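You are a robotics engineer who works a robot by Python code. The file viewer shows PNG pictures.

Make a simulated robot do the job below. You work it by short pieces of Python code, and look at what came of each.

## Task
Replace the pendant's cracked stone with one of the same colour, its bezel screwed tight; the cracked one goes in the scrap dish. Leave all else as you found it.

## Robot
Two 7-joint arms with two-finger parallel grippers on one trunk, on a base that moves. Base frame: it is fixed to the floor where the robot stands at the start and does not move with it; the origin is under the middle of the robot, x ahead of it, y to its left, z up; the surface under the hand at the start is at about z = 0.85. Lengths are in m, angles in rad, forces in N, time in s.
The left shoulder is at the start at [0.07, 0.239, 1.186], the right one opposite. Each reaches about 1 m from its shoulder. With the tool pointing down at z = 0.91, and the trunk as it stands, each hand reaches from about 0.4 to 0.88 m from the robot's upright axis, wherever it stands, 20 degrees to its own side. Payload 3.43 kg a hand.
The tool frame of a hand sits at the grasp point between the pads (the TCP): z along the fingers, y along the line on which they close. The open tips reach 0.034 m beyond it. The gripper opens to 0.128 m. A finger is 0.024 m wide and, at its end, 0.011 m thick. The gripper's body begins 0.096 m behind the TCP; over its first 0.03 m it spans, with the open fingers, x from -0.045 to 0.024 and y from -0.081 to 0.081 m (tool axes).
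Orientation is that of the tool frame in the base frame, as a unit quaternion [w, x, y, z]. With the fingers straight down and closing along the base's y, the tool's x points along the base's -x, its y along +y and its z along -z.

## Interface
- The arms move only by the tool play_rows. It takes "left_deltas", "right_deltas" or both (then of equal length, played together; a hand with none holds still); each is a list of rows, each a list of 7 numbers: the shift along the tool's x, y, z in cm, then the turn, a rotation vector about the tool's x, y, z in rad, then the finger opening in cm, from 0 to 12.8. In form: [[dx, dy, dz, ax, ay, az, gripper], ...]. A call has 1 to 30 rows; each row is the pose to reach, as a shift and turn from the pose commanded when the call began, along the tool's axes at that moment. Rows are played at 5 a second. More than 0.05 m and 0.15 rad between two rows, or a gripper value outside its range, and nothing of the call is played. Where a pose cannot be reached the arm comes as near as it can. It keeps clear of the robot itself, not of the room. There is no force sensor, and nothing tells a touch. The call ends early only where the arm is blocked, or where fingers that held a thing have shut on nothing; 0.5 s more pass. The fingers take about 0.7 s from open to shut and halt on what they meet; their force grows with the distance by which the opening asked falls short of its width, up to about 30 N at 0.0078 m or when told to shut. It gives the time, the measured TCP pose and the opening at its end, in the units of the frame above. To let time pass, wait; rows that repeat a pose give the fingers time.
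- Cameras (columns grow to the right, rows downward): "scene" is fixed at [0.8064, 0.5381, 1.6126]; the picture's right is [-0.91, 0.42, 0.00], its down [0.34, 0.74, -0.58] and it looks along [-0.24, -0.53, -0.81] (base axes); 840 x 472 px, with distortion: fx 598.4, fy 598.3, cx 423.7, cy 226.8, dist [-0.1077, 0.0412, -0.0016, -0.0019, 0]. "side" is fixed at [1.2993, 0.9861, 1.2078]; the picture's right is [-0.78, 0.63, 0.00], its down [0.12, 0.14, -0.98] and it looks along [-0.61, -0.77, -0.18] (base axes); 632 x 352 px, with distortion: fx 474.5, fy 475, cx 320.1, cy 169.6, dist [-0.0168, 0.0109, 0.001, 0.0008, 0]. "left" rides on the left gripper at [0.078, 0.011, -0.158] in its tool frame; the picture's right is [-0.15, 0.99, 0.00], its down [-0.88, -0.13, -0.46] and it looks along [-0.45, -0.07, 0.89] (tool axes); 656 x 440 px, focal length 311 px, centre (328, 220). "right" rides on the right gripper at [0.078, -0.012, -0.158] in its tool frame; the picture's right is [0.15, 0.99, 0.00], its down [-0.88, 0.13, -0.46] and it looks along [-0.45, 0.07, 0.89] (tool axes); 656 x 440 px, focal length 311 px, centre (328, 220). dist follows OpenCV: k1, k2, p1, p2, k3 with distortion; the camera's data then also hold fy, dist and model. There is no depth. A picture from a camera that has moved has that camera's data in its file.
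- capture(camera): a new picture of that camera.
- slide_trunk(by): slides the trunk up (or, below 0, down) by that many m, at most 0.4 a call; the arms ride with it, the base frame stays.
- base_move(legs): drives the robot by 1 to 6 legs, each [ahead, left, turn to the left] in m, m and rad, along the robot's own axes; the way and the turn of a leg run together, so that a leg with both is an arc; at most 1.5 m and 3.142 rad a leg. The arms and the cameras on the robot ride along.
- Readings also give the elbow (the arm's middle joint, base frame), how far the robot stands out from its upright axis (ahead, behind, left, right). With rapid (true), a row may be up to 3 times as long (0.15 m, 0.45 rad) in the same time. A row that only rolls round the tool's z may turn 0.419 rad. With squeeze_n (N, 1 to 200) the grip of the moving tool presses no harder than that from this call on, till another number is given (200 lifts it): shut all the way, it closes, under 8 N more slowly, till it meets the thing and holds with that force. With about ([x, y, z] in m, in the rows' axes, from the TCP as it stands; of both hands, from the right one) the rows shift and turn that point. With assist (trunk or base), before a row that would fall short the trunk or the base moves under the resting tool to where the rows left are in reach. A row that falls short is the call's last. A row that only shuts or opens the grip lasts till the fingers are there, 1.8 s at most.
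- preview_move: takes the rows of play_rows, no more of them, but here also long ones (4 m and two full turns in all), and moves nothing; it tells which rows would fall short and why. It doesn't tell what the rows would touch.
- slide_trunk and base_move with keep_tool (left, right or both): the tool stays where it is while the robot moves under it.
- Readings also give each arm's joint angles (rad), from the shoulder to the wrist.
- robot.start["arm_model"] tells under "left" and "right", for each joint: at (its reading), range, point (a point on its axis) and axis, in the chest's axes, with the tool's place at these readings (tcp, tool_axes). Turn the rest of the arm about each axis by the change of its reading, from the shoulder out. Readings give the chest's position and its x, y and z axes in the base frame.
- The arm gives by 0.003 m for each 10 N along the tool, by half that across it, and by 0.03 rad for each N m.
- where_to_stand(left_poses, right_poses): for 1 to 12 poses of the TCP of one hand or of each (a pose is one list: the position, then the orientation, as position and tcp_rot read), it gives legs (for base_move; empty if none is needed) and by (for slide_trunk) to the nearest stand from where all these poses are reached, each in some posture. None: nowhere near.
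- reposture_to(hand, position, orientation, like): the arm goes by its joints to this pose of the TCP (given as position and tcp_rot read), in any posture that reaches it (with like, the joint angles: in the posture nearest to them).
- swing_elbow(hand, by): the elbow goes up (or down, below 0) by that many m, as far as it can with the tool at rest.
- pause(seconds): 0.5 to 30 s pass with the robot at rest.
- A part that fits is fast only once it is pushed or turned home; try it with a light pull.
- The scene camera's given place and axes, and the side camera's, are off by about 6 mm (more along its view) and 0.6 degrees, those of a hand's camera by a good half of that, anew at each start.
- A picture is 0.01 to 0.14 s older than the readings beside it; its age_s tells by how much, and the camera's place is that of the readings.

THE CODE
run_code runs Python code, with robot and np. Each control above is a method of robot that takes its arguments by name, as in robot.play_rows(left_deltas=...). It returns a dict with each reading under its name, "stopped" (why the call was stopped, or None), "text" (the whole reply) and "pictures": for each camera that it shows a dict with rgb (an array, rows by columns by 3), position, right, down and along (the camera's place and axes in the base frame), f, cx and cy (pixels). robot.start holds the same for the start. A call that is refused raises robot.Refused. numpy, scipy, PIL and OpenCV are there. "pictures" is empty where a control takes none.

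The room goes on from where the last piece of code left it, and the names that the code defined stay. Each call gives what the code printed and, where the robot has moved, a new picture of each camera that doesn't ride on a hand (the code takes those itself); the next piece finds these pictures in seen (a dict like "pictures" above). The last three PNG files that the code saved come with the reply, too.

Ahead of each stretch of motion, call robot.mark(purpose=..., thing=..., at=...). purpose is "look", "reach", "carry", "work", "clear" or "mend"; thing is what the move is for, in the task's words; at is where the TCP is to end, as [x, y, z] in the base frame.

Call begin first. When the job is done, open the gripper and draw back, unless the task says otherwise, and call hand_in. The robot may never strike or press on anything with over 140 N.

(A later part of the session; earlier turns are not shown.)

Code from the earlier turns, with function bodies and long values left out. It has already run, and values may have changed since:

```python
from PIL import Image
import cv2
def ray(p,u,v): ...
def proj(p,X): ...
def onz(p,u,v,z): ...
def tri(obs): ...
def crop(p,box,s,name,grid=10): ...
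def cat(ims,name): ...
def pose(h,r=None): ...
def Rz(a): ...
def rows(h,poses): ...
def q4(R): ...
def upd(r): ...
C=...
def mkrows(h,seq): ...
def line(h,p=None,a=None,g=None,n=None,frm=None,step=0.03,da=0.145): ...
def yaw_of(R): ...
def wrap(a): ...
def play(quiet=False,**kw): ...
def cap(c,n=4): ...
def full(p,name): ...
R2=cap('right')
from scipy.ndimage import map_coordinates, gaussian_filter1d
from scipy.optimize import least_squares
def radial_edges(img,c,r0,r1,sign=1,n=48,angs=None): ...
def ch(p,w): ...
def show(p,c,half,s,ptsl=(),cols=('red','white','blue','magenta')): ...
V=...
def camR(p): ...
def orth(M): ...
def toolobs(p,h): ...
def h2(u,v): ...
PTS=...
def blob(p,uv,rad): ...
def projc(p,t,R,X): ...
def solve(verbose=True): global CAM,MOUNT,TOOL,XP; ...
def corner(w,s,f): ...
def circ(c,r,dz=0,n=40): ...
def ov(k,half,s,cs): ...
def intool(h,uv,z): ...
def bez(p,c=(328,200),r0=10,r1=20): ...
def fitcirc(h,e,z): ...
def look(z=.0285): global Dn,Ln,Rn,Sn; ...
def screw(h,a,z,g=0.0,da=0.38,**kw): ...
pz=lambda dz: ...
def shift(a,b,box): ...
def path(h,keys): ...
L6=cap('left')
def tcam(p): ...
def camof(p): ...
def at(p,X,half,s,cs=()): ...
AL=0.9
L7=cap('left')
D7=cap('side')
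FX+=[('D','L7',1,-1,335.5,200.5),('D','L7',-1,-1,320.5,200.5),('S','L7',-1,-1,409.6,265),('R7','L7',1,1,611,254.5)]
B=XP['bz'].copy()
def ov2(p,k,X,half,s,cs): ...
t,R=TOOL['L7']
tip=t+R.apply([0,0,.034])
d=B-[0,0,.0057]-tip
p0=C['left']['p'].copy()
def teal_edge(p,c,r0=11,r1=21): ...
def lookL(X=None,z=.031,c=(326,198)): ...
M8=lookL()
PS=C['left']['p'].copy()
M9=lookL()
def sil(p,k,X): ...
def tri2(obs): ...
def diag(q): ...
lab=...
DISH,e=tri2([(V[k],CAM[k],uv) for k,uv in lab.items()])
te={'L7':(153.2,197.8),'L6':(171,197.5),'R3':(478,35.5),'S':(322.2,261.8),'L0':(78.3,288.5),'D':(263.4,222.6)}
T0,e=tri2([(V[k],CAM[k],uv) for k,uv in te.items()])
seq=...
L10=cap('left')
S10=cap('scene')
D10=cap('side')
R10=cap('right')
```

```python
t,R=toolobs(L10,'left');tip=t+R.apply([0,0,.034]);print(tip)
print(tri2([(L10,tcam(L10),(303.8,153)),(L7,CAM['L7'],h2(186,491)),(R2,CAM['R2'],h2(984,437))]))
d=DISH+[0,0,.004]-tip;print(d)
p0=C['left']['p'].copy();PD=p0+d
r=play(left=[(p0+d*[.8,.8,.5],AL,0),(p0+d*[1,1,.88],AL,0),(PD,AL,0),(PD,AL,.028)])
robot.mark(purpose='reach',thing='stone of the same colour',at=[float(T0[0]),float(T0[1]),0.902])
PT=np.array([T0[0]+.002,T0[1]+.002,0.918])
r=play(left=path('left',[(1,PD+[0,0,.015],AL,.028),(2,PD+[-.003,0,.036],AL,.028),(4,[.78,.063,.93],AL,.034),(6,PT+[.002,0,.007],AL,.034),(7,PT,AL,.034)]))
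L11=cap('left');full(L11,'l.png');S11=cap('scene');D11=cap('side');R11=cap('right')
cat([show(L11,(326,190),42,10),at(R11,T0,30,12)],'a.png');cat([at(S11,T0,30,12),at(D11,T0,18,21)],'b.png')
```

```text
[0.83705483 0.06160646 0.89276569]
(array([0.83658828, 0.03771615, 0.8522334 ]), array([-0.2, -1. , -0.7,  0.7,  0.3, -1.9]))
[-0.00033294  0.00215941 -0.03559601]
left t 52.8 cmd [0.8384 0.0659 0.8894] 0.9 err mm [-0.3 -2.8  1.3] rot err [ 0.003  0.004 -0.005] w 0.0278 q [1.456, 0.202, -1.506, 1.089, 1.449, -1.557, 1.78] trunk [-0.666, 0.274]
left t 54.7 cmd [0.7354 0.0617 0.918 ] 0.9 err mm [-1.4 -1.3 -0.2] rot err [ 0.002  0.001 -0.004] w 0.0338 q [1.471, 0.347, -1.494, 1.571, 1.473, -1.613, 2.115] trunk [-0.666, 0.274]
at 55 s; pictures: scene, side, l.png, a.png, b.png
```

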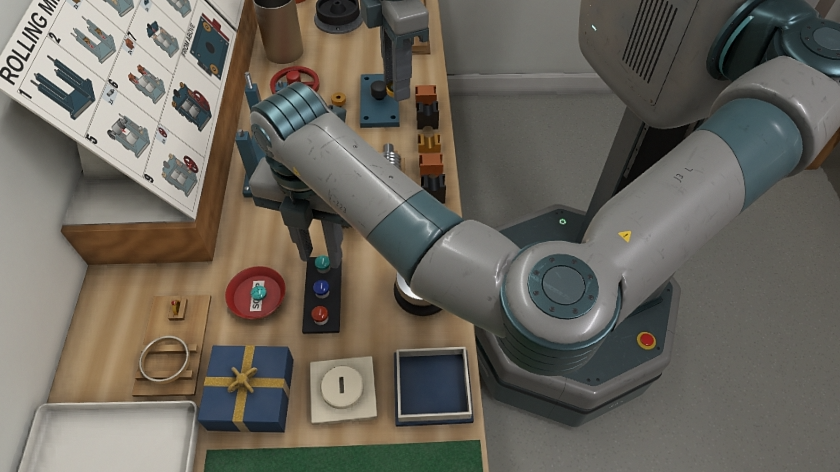

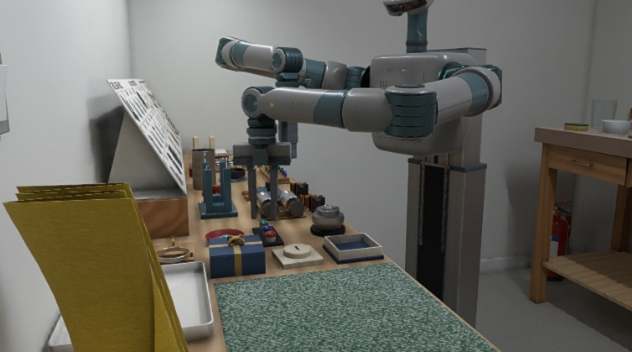

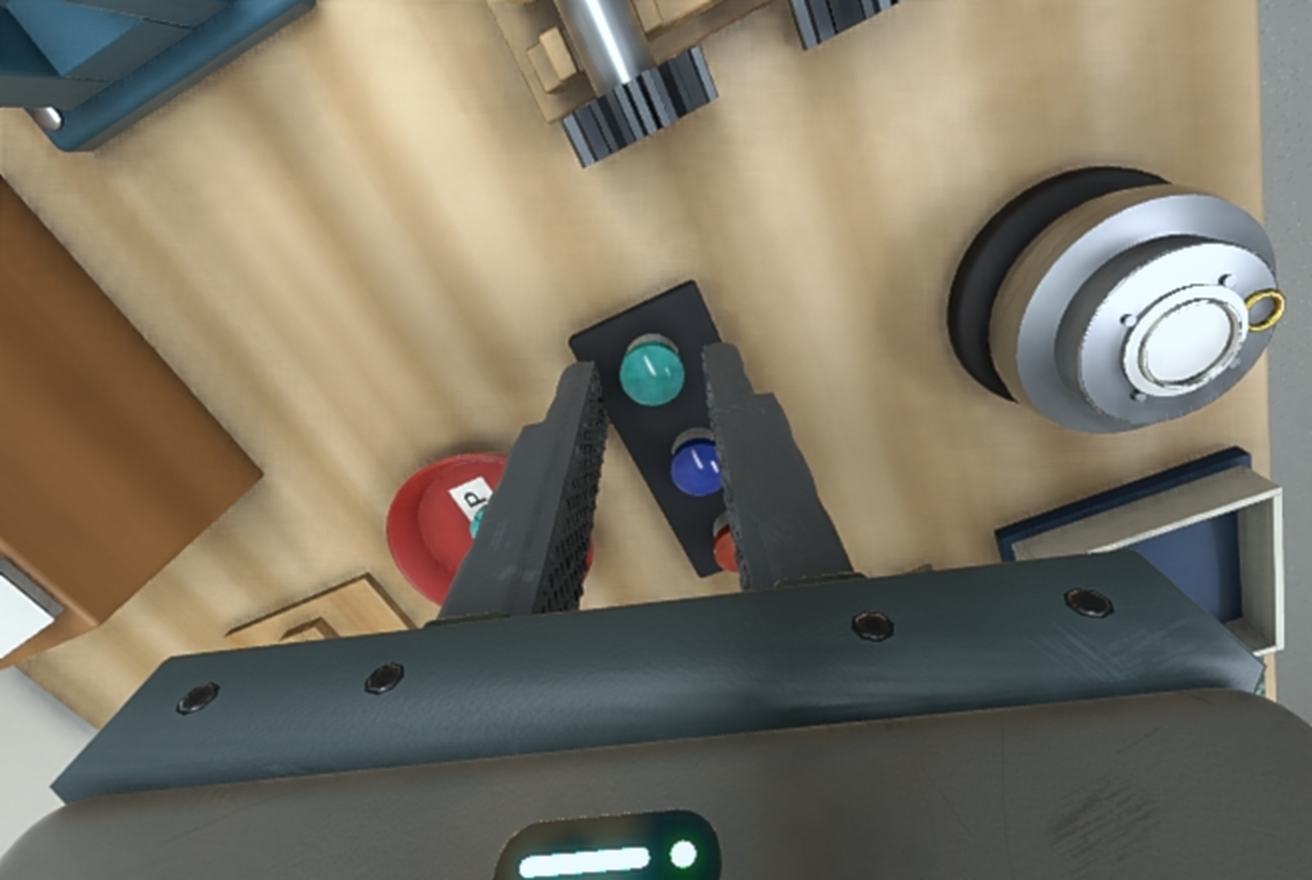

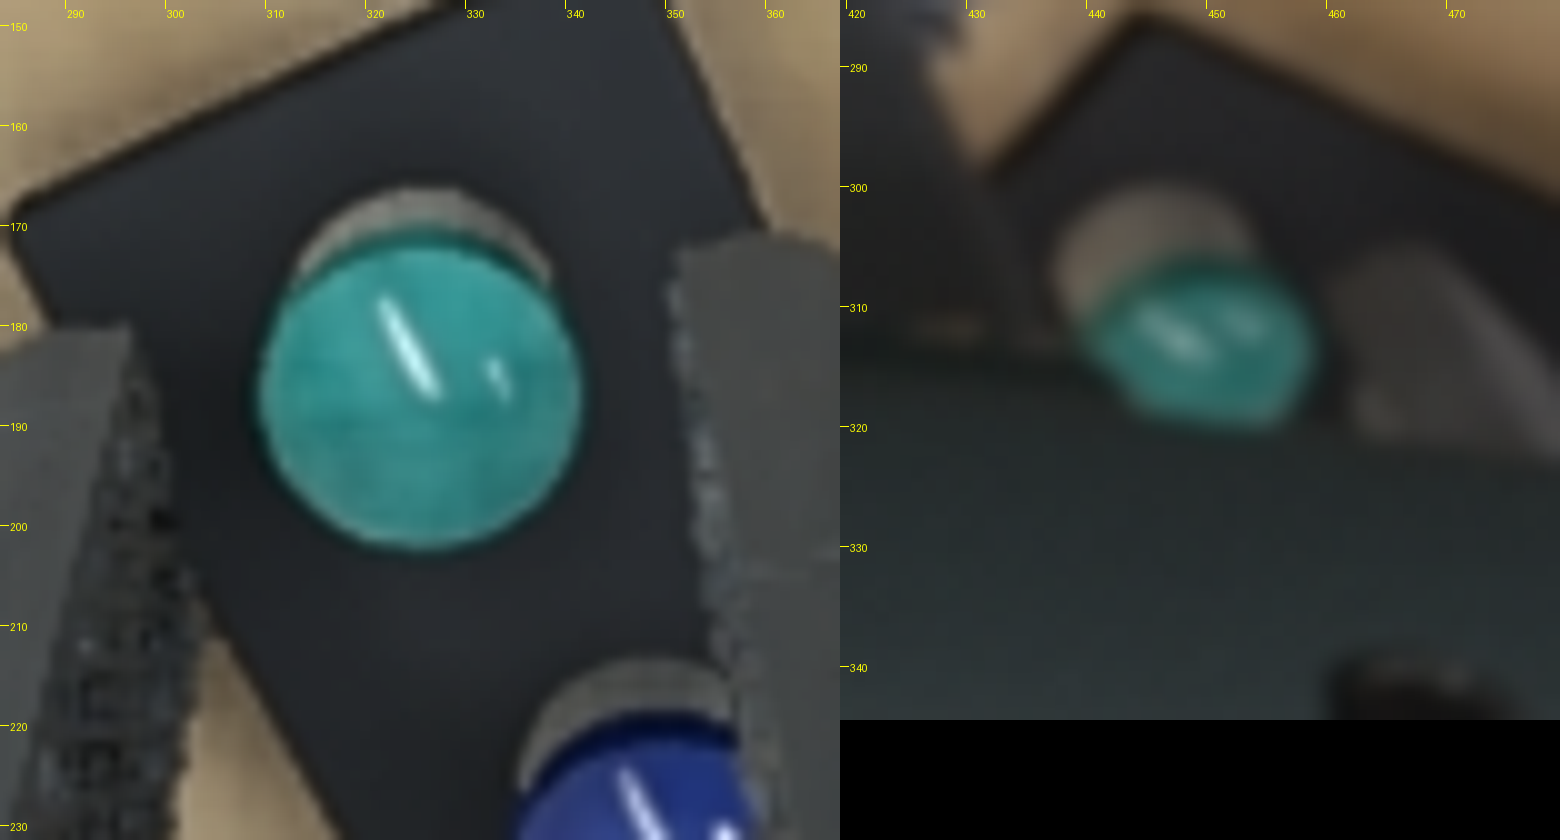

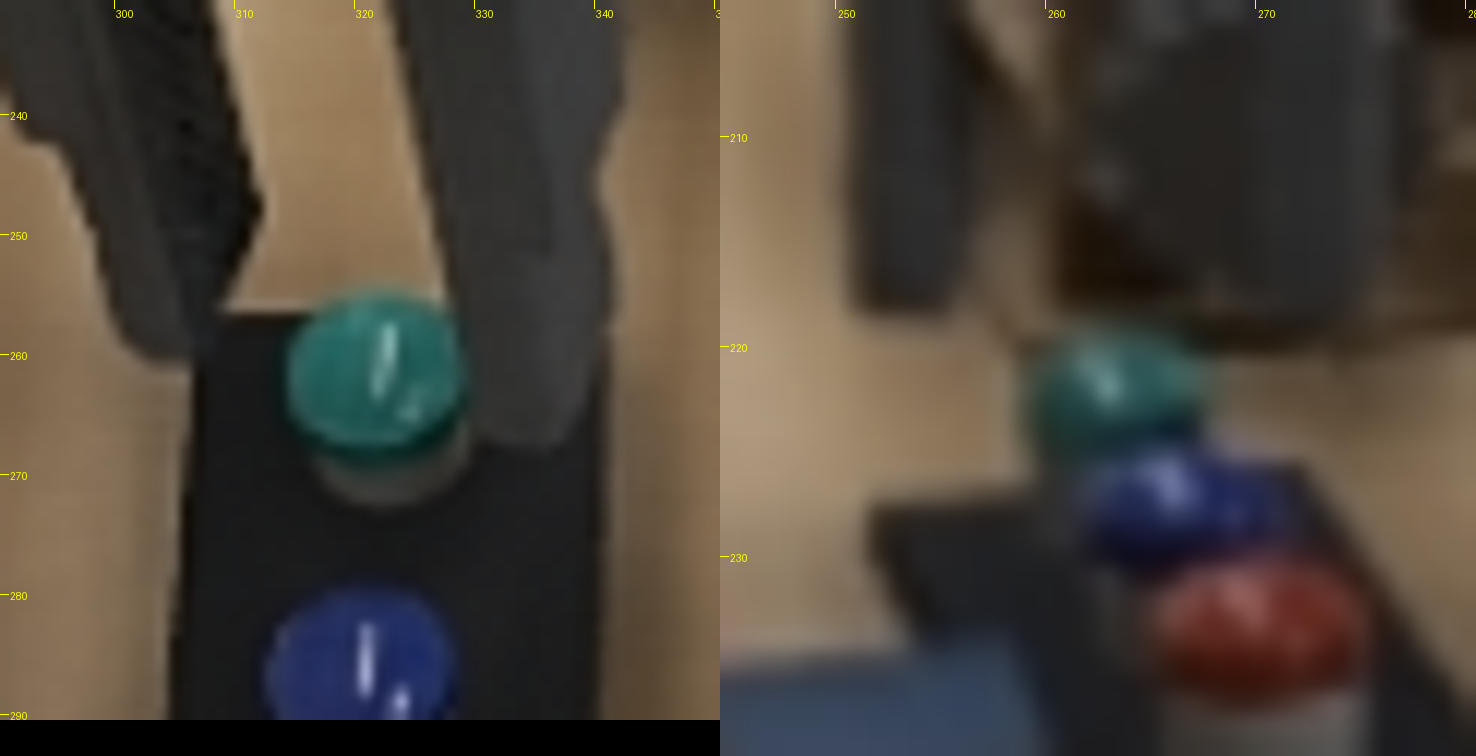

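```python
V.update({'L10':L10,'L11':L11})
E={}
for k,c,r0,r1 in[('L11',(325.5,187),11,21),('L10',(440,65),14,26),('L7',(153.2,197.8),9,18),('R3',(478,35.5),10,21),('S',(322.2,261.8),4,10),('L6',(171,197.5),7,15)]:
    el,e=teal_edge(V[k],c,r0,r1);E[k]=(el,e);print(k,el)
PTS['bzT']={k:E[k][0][0] for k in['L11','L10','R3','S']}
PTS['bail']['L11']=h2(1264,311)
PTS['lab']={'L10':(303.8,153),'L11':h2(448,490.5)}
PTS['lab2']={'L10':(323.2,143.7),'L11':h2(480,475)}
FX+=[('S','L11',-1,1,312.6,248.5),('D','L11',-1,-1,255.8,218.6)]
s=solve(False);B=XP['bz'].copy();T0=XP['bzT']
t,R=TOOL['L11'];tip=t+R.apply([0,0,.034]);print(B,T0,tip,R.inv().apply(T0-t))
for z in(.044,.046,.048): print(z,fitcirc('left',E['L11'][1],z)*1000)
print('old',fitcirc('left',teal_edge(L7,(325,189.5))[1],.0456)*1000)
for k in E:
    t_,R_=CAM[k];p=V[k]
    print(k,projc(p,t_,R_,T0)[0]-E[k][0][0])
cs=[circ(T0,.011),circ(T0,.011,-.005)]
cs2=[circ(B,.0115,-.0063),circ(B,.013,-.0063),circ(B,.0155,-.0085)]
cat([ov2(L11,'L11',T0,24,11,cs),ov2(L7,'L7',T0,24,11,cs),ov2(L10,'L10',T0,28,10,cs)],'a.png')
cat([ov2(L11,'L11',B,45,9,cs2),ov2(L11,'L11',B,45,9,[])],'b.png')
```

```text
L11 ((325.59765625, 186.63644409179688), (31.386293411254883, 32.03867721557617), 109.84034729003906)
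L10 ((439.4736633300781, 64.98727416992188), (35.89888381958008, 42.809776306152344), 30.90988540649414)
L7 ((152.5747833251953, 197.92539978027344), (22.949060440063477, 28.66237449645996), 126.85250091552734)
R3 ((478.7529296875, 35.43254470825195), (27.64914894104004, 34.50640106201172), 31.73578453063965)
S ((322.0936584472656, 261.63787841796875), (13.403727531433105, 15.263802528381348), 86.68673706054688)
L6 ((170.6176300048828, 197.4630126953125), (18.954355239868164, 22.91507339477539), 117.7356948852539)
[0.61480032 0.15183876 0.91916898] [0.73380283 0.05993969 0.8722377 ] [0.73321818 0.06024348 0.88449149] [-0.00011805 -0.00067133  0.04625255]
0.044 [ 0.45578699 -0.57851494 11.242616  ]
0.046 [-0.30866647 -0.70320602 11.3544855 ]
0.048 [-1.0731218  -0.82789688 11.46635448]
old [-2.50461007 -1.05483537 10.85292827]
L11 [0.00216013 0.09536698]
L10 [-0.02159283 -0.08432058]
L7 [ 0.17495789 -0.09006962]
R3 [-0.08349606  0.04716523]
S [-0.17972958  0.00429115]
L6 [ 0.33742964 -0.28707855]
at 55 s; pictures: a.png, b.png
```

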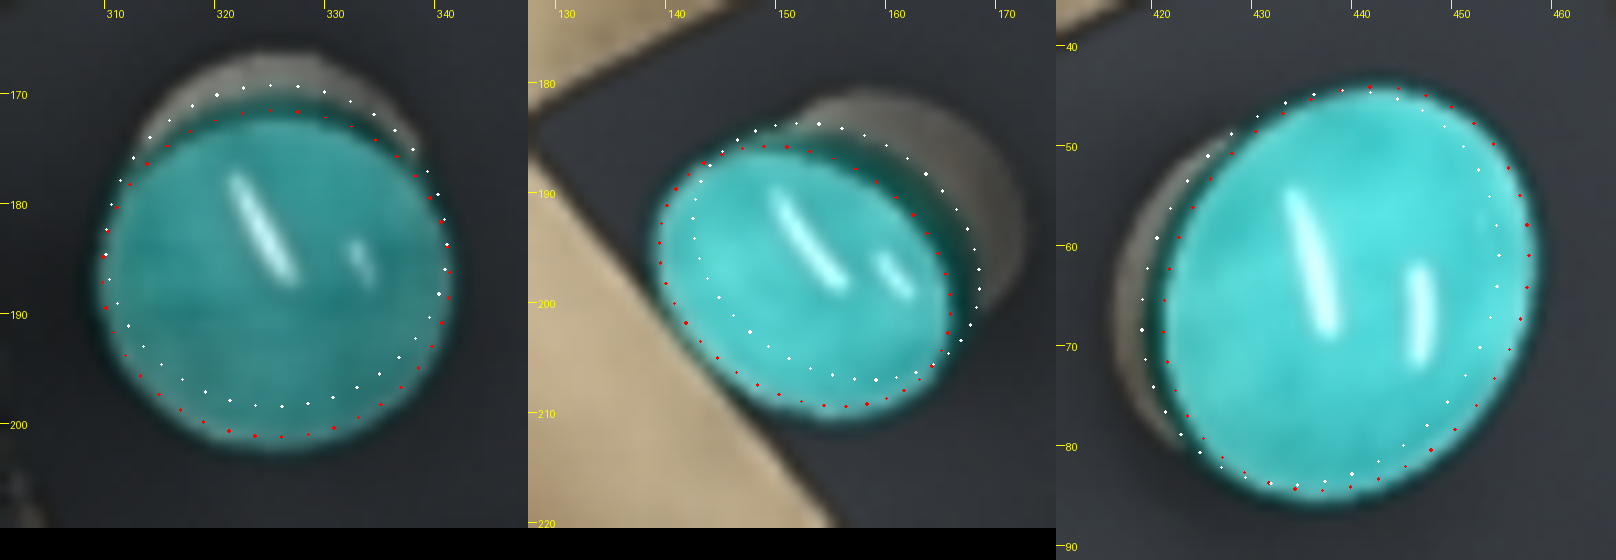

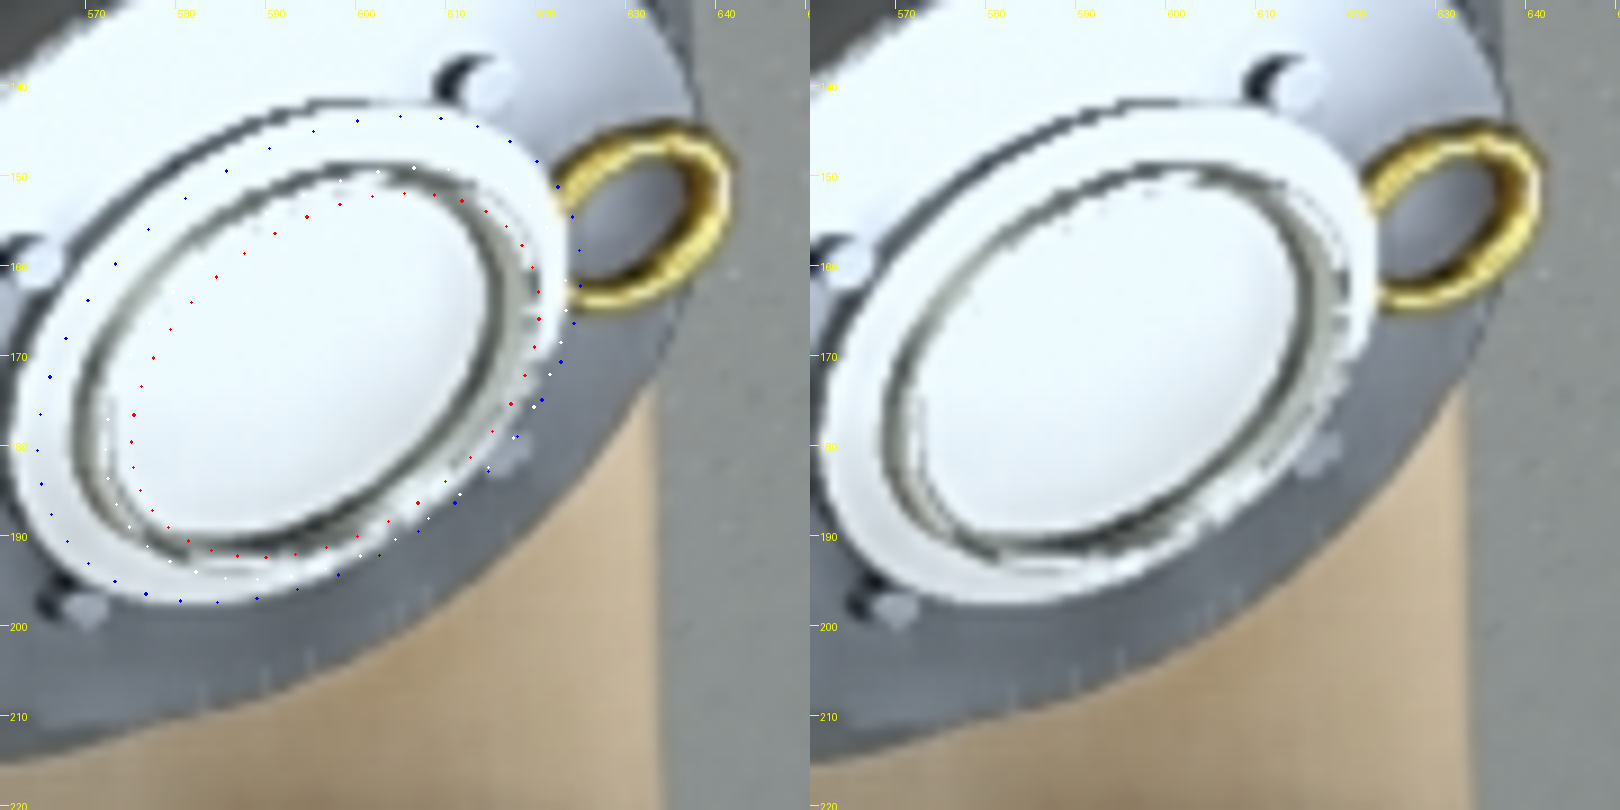

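```python
d=Rz(AL).apply([-.0008,-.0007,.0152]);print(d)
p0=C['left']['p'].copy()
r=play(left=[(p0+d*[.9,.9,.4],AL,.031),(p0+d*[1,1,.8],AL,.028),(p0+d,AL,.028)])
M12=lookL(T0,c=(326,193))
print('side',shift(D11,M12[2],(228,135,295,185)))
```

```text
[ 0.00104562  0.00019153 -0.0152    ]
left t 55.6 cmd [0.7364 0.0619 0.9028] 0.9 err mm [ 0.1 -3.  -0.5] rot err [ 0.003  0.004 -0.004] w 0.0277 q [1.45, 0.344, -1.503, 1.559, 1.454, -1.597, 2.107] trunk [-0.666, 0.274]
[326.96 192.55] [33.62 33.89] [ 1.13  0.5  11.3 ]
obs [0.7361 0.0595 0.9037] obs-cmd [-0.4 -2.4  0.9]
side [-0.13  4.44]
at 56 s; pictures: scene, side, a.png, b.png
```

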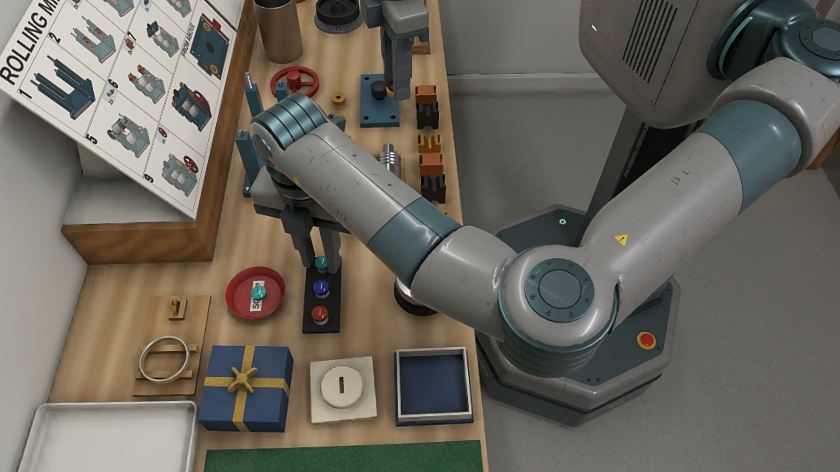

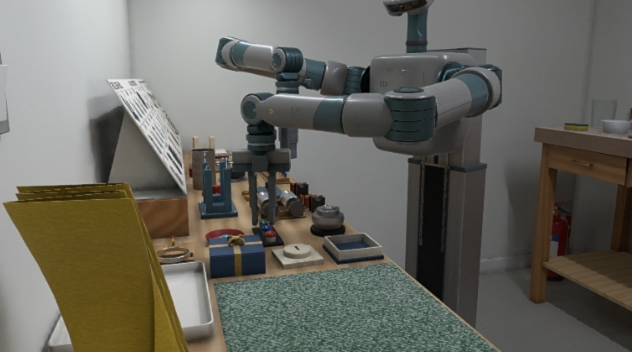

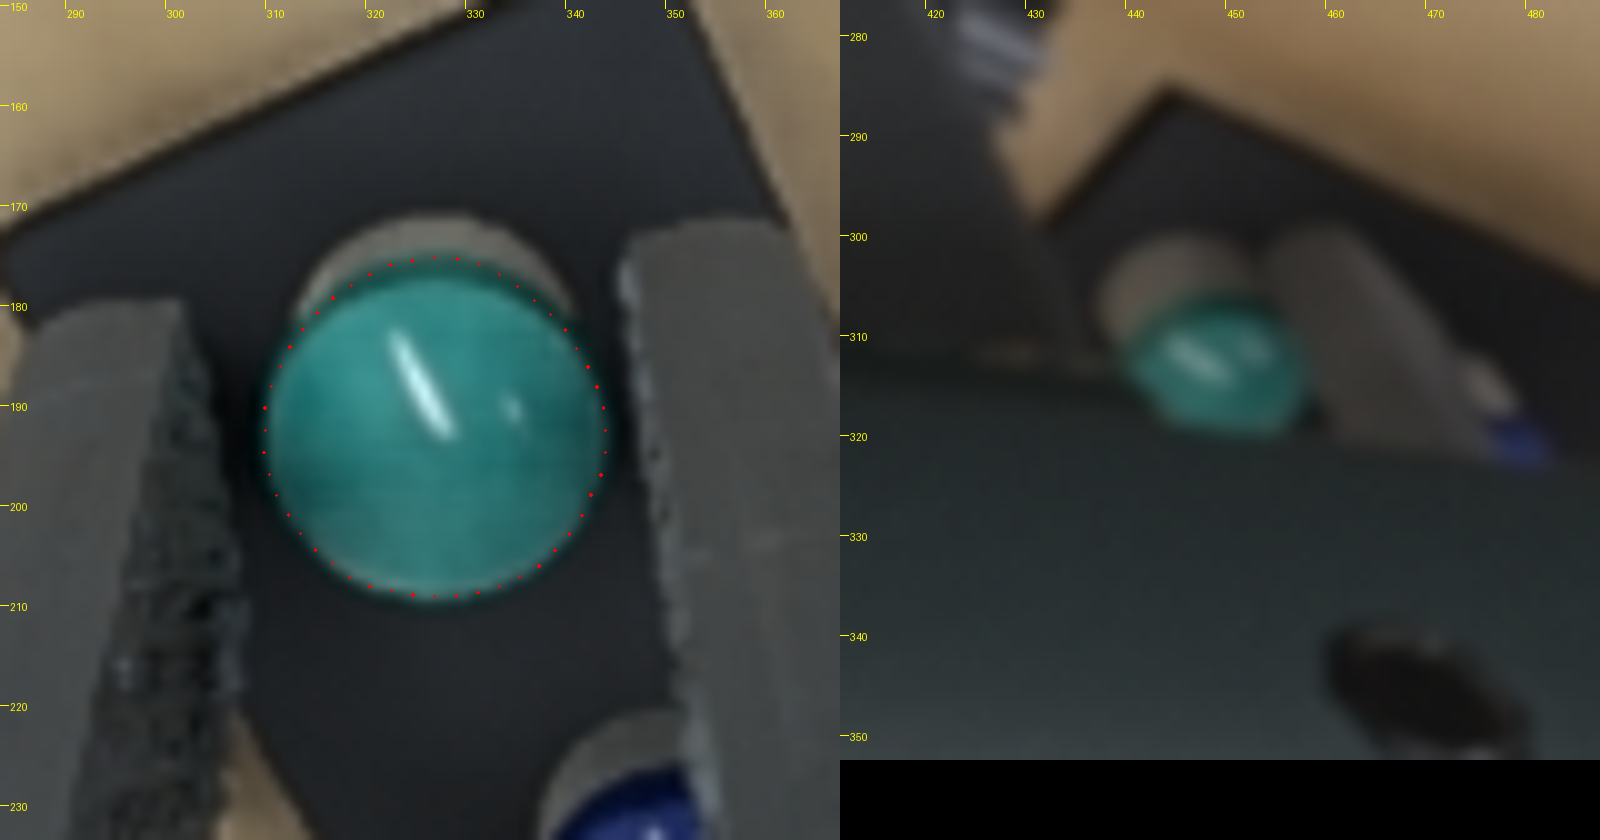

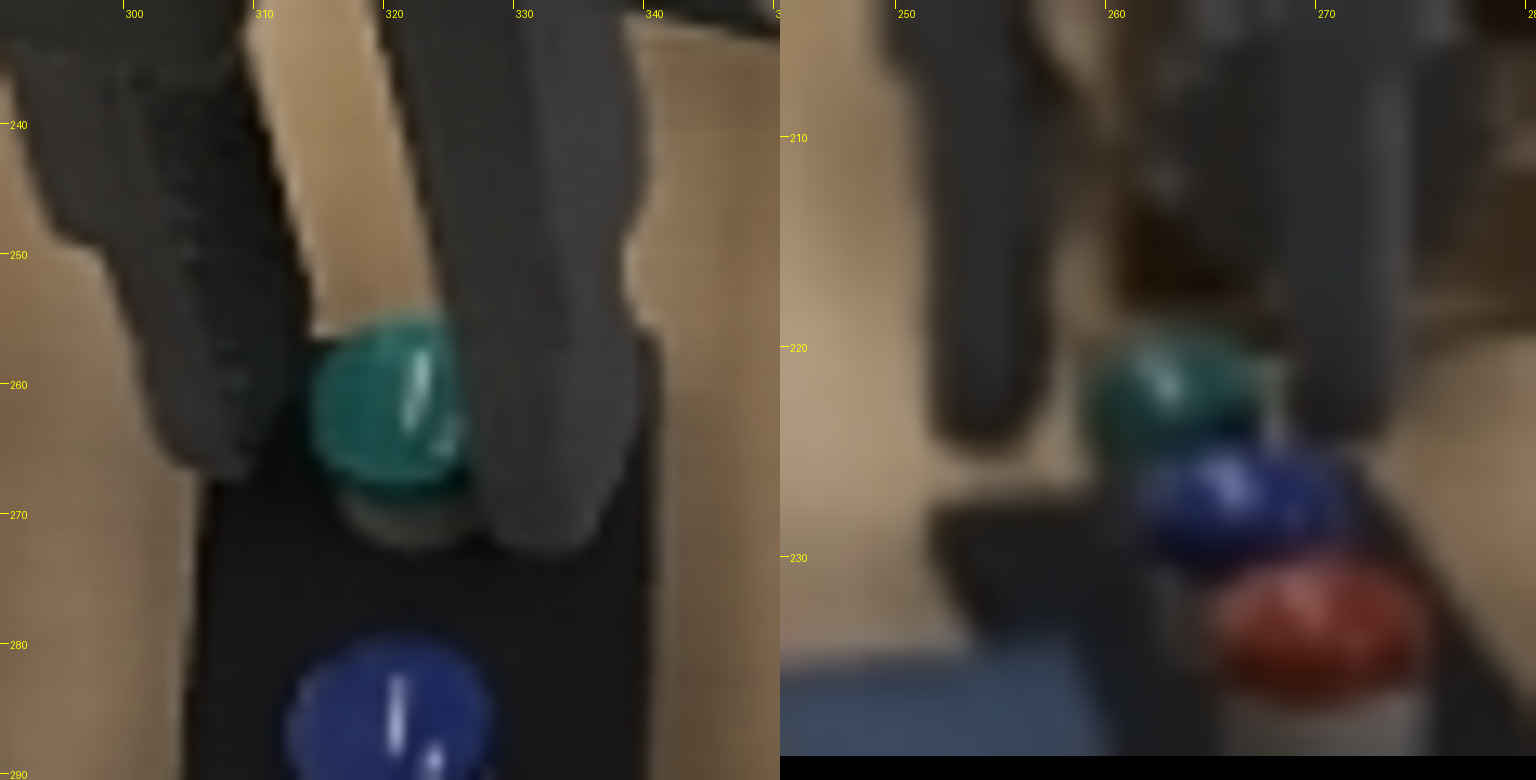

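```python
PT=C['left']['p'].copy()
robot.mark(purpose='carry',thing='stone of the same colour',at=[0.6155,0.153,0.9473])
seq=[(PT,AL,0.0)];C['left']['g']=0.0
seq+=path('left',[(1,PT+[0,0,.008],AL,0),(2,PT+[-.004,.003,.035],AL,0),(4,[.69,.096,.973],AL,0),(6,[.635,.14,.973],AL,0),(7,PS+[.002,-.002,.02],AL,0),(8,PS+[0,0,.011],AL,0),(9,PS+[0,0,.006],AL,0)])
r=play(left=seq)
M13=lookL(B,c=(326,193))
cat([show(k,(326,190),38,7) for k in(M9[0],L10,M13[0])],'c.png')
```

```text
left t 58.8 cmd [0.6177 0.1535 0.9524] 0.9 err mm [-1.1 -1.1  0.5] rot err [ 0.002  0.005 -0.004] w 0.0208 q [1.497, 0.639, -1.449, 2.072, 1.557, -1.67, 2.327] trunk [-0.666, 0.274]
[325.86 192.44] [30.81 34.56] [ 1.02 -0.05 10.77]
obs [0.6164 0.1531 0.9536] obs-cmd [-1.2 -0.4  1.3]
at 59 s; pictures: scene, side, a.png, b.png, c.png
```

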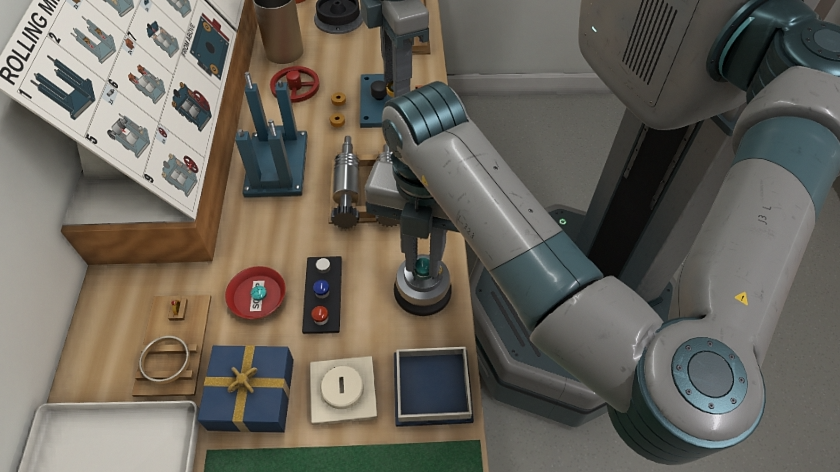

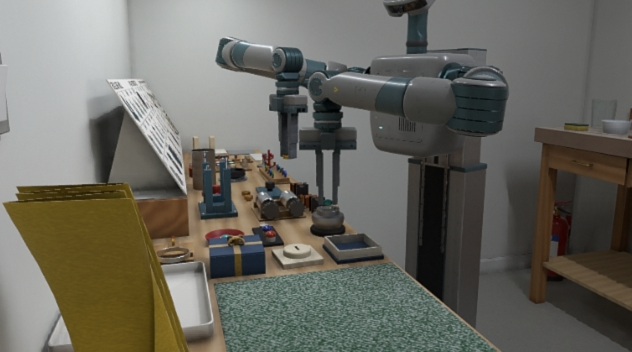

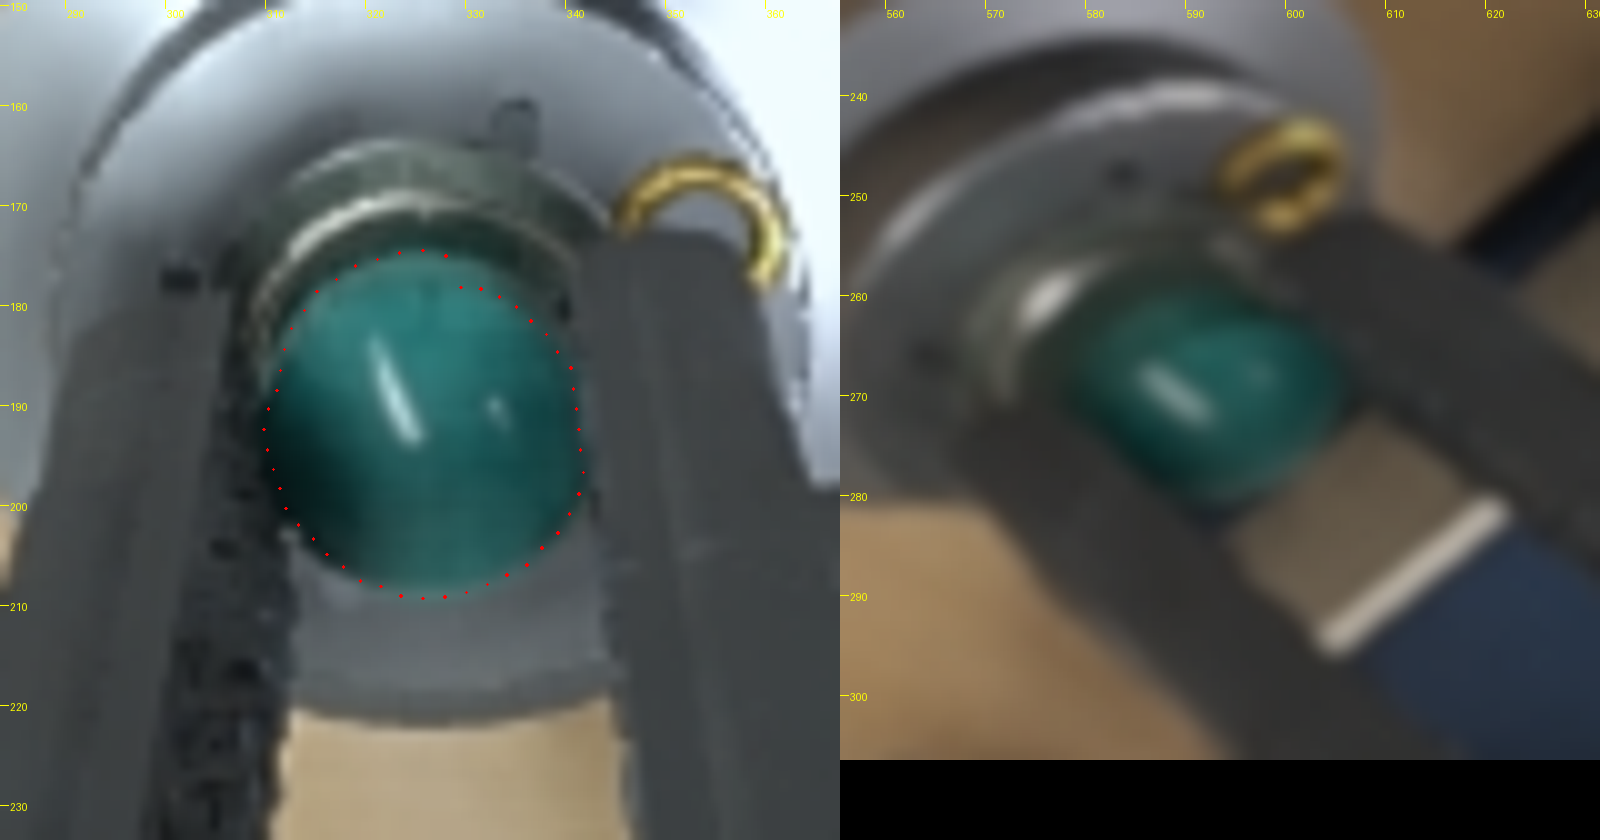

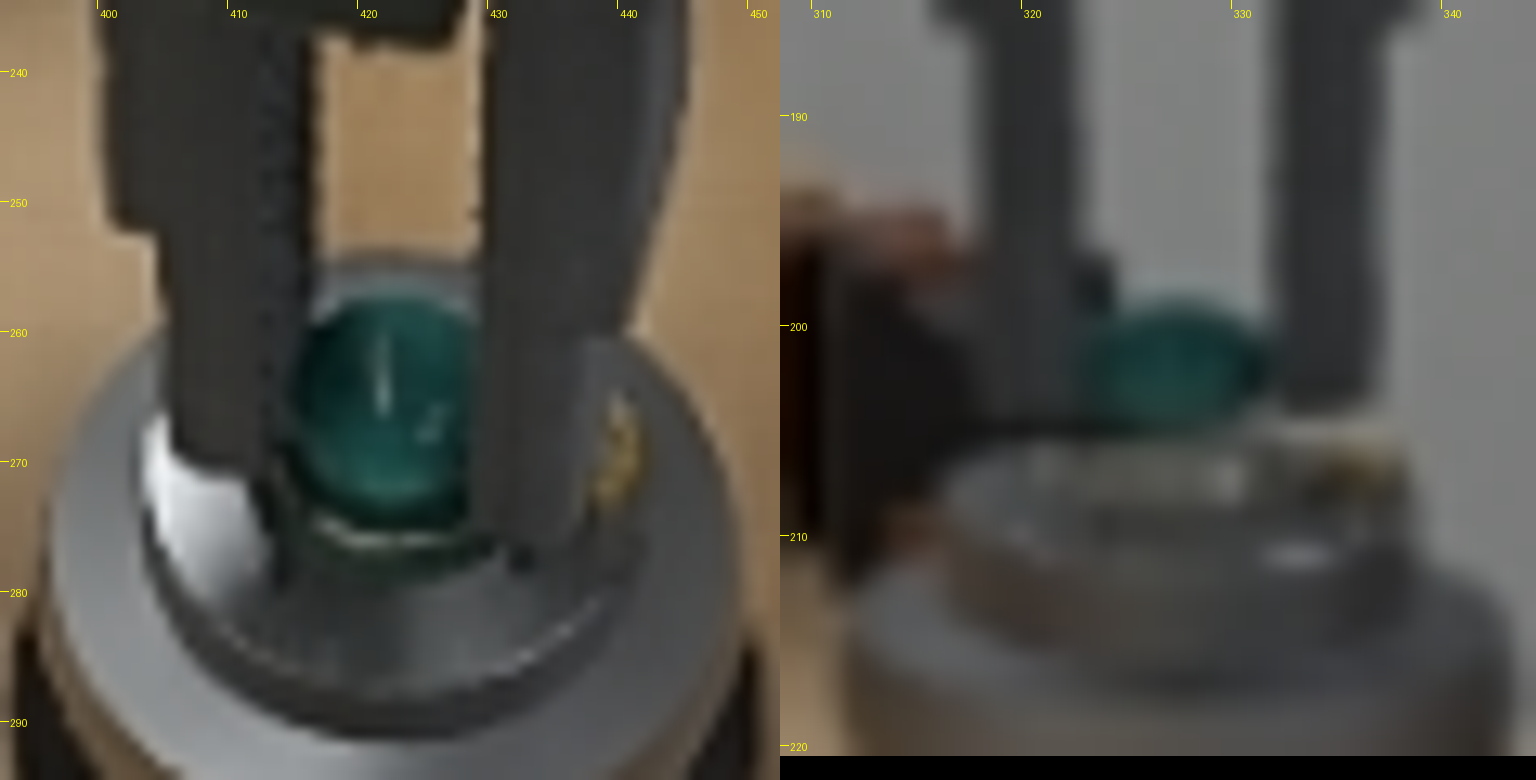

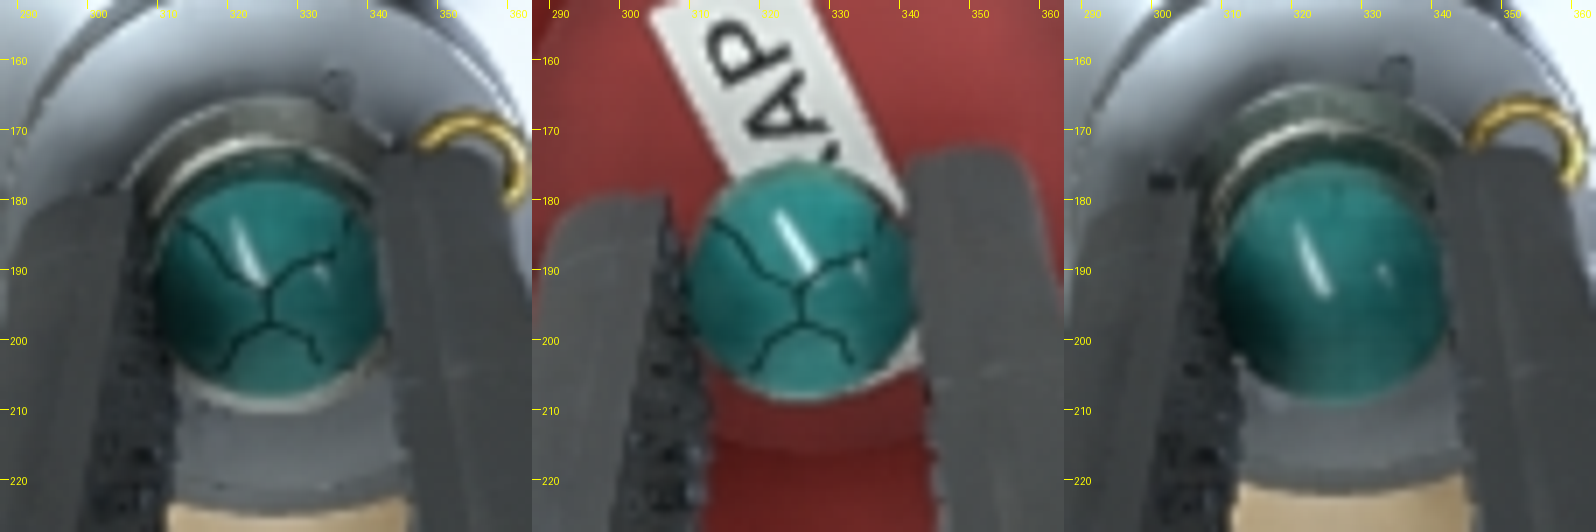

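```python
def rect(p,h,z,cx=0,cy=0,half=.045,res=.00025):
    xs=np.arange(-half,half,res);Y,X=np.meshgrid(xs+cy,-xs+cx)
    uv=projc(p,*MOUNT[h],np.stack([X.ravel(),Y.ravel(),X.ravel()*0+z],1))
    return cv2.remap(p['rgb'],uv[:,0].reshape(X.shape).astype(np.float32),uv[:,1].reshape(X.shape).astype(np.float32),cv2.INTER_CUBIC)
def bailfit(p,h,z,c0):
    g=ch(p,[.5,.5,-1]);pts=[]
    for a in np.linspace(0,2*np.pi,36,endpoint=False):
        rr=np.arange(3,12,.1);u=c0[0]+rr*np.cos(a);v=c0[1]+rr*np.sin(a);pr=map_coordinates(g,[v,u],order=3)
        if pr.max()>30:
            w=np.clip(pr-pr.max()*.5,0,None);r_=(w*rr).sum()/w.sum();pts.append((c0[0]+r_*np.cos(a),c0[1]+r_*np.sin(a)))
    X=np.array([intool(h,uv,z) for uv in pts])[:,:2]
    return least_squares(lambda x:(np.linalg.norm(X-x,axis=1)-.005)*1e4,intool(h,c0,z)[:2],loss='soft_l1').x
def visefit(p,h,z,c):
    e=radial_edges(ch(p,[1,0,-1]),c,40,60,angs=np.radians(np.linspace(76,104,12)))
    return np.array([intool(h,uv,z) for uv in e])[:,0].min()
print('side',shift(M9[2],M13[2],(310,165,345,194)),'scene',shift(M9[1],M13[1],(396,228,448,253)))
for dz in(.006,.0066):
    print(dz,'bail',(bailfit(M13[0],'left',.0385+dz,(353.2,174))-bailfit(M9[0],'left',.0385,(354.3,176)))*1000,
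      'ball',(visefit(M13[0],'left',.058+dz,(327,174))-visefit(M9[0],'left',.058,(327,176)))*1000)
def bottom(p):
    e=radial_edges(ch(p,[1,-.5,-.5]),(326,193),11,20,angs=np.radians(np.linspace(60,120,13)));return np.linalg.norm(e-(326,193),axis=1).mean()
print([round(bottom(k),2) for k in(M8[0],M9[0],L10,M12[0],M13[0])])
print('stone in side',shift(M9[2],M13[2],(323,197,332,203)))
cat([Image.fromarray(rect(M9[0],'left',.035,half=.03,res=.00008)),Image.fromarray(rect(M13[0],'left',.0413,half=.03,res=.00008))],'a.png')
```

```text
side [ 0.01 -2.55] scene [ 0.06 -2.99]
0.006 bail [-0.39983997 -0.3737265 ] ball -0.5705498719789509
0.0066 bail [-0.59458456 -0.34032801] ball -0.8816750122156575
[np.float64(15.04), np.float64(15.29), np.float64(15.77), np.float64(16.26), np.float64(16.12)]
stone in side [-0.48 -2.29]
at 59 s; pictures: a.png
```

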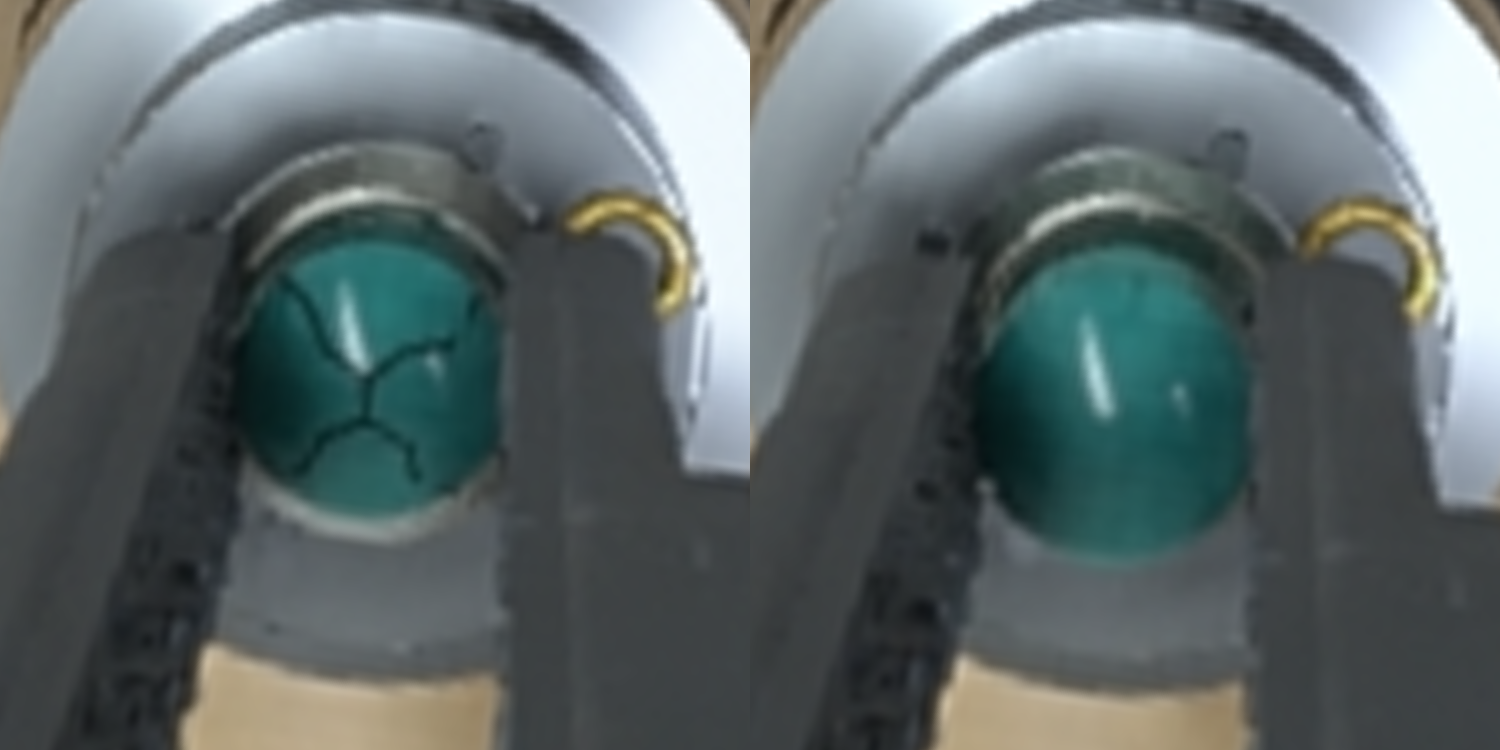

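```python
d=Rz(AL).apply([-.0002,-.0001,0])
r=play(left=[(PS+d+[0,0,.003],AL,0),(PS+d+[0,0,.0008],AL,0),(PS+d+[0,0,-.0009],AL,0)])
M14=lookL(B,c=(326,193))
print('side',shift(M9[2],M14[2],(310,165,345,194)),'scene',shift(M9[1],M14[1],(396,228,448,253)),bottom(M14[0]))
print((bailfit(M14[0],'left',.0385,(354.3,176))-bailfit(M9[0],'left',.0385,(354.3,176)))*1000)
cat([show(k,(326,190),38,10) for k in(M9[0],M14[0])],'c.png')
```

```text
left t 59.6 cmd [0.6179 0.1536 0.9455] 0.9 err mm [-1.2 -1.8  2. ] rot err [ 0.003  0.004 -0.004] w 0.0208 q [1.487, 0.639, -1.454, 2.07, 1.543, -1.663, 2.325] trunk [-0.666, 0.274]
[326.09 193.26] [30.96 32.35] [ 0.89 -0.03 10.73]
obs [0.6163 0.1526 0.9479] obs-cmd [-1.6 -1.   2.4]
side [-0.24 -0.43] scene [-0.6  -0.21] 15.784615384615368
[-0.00183692  0.39234329]
at 60 s; pictures: scene, side, a.png, b.png, c.png
```

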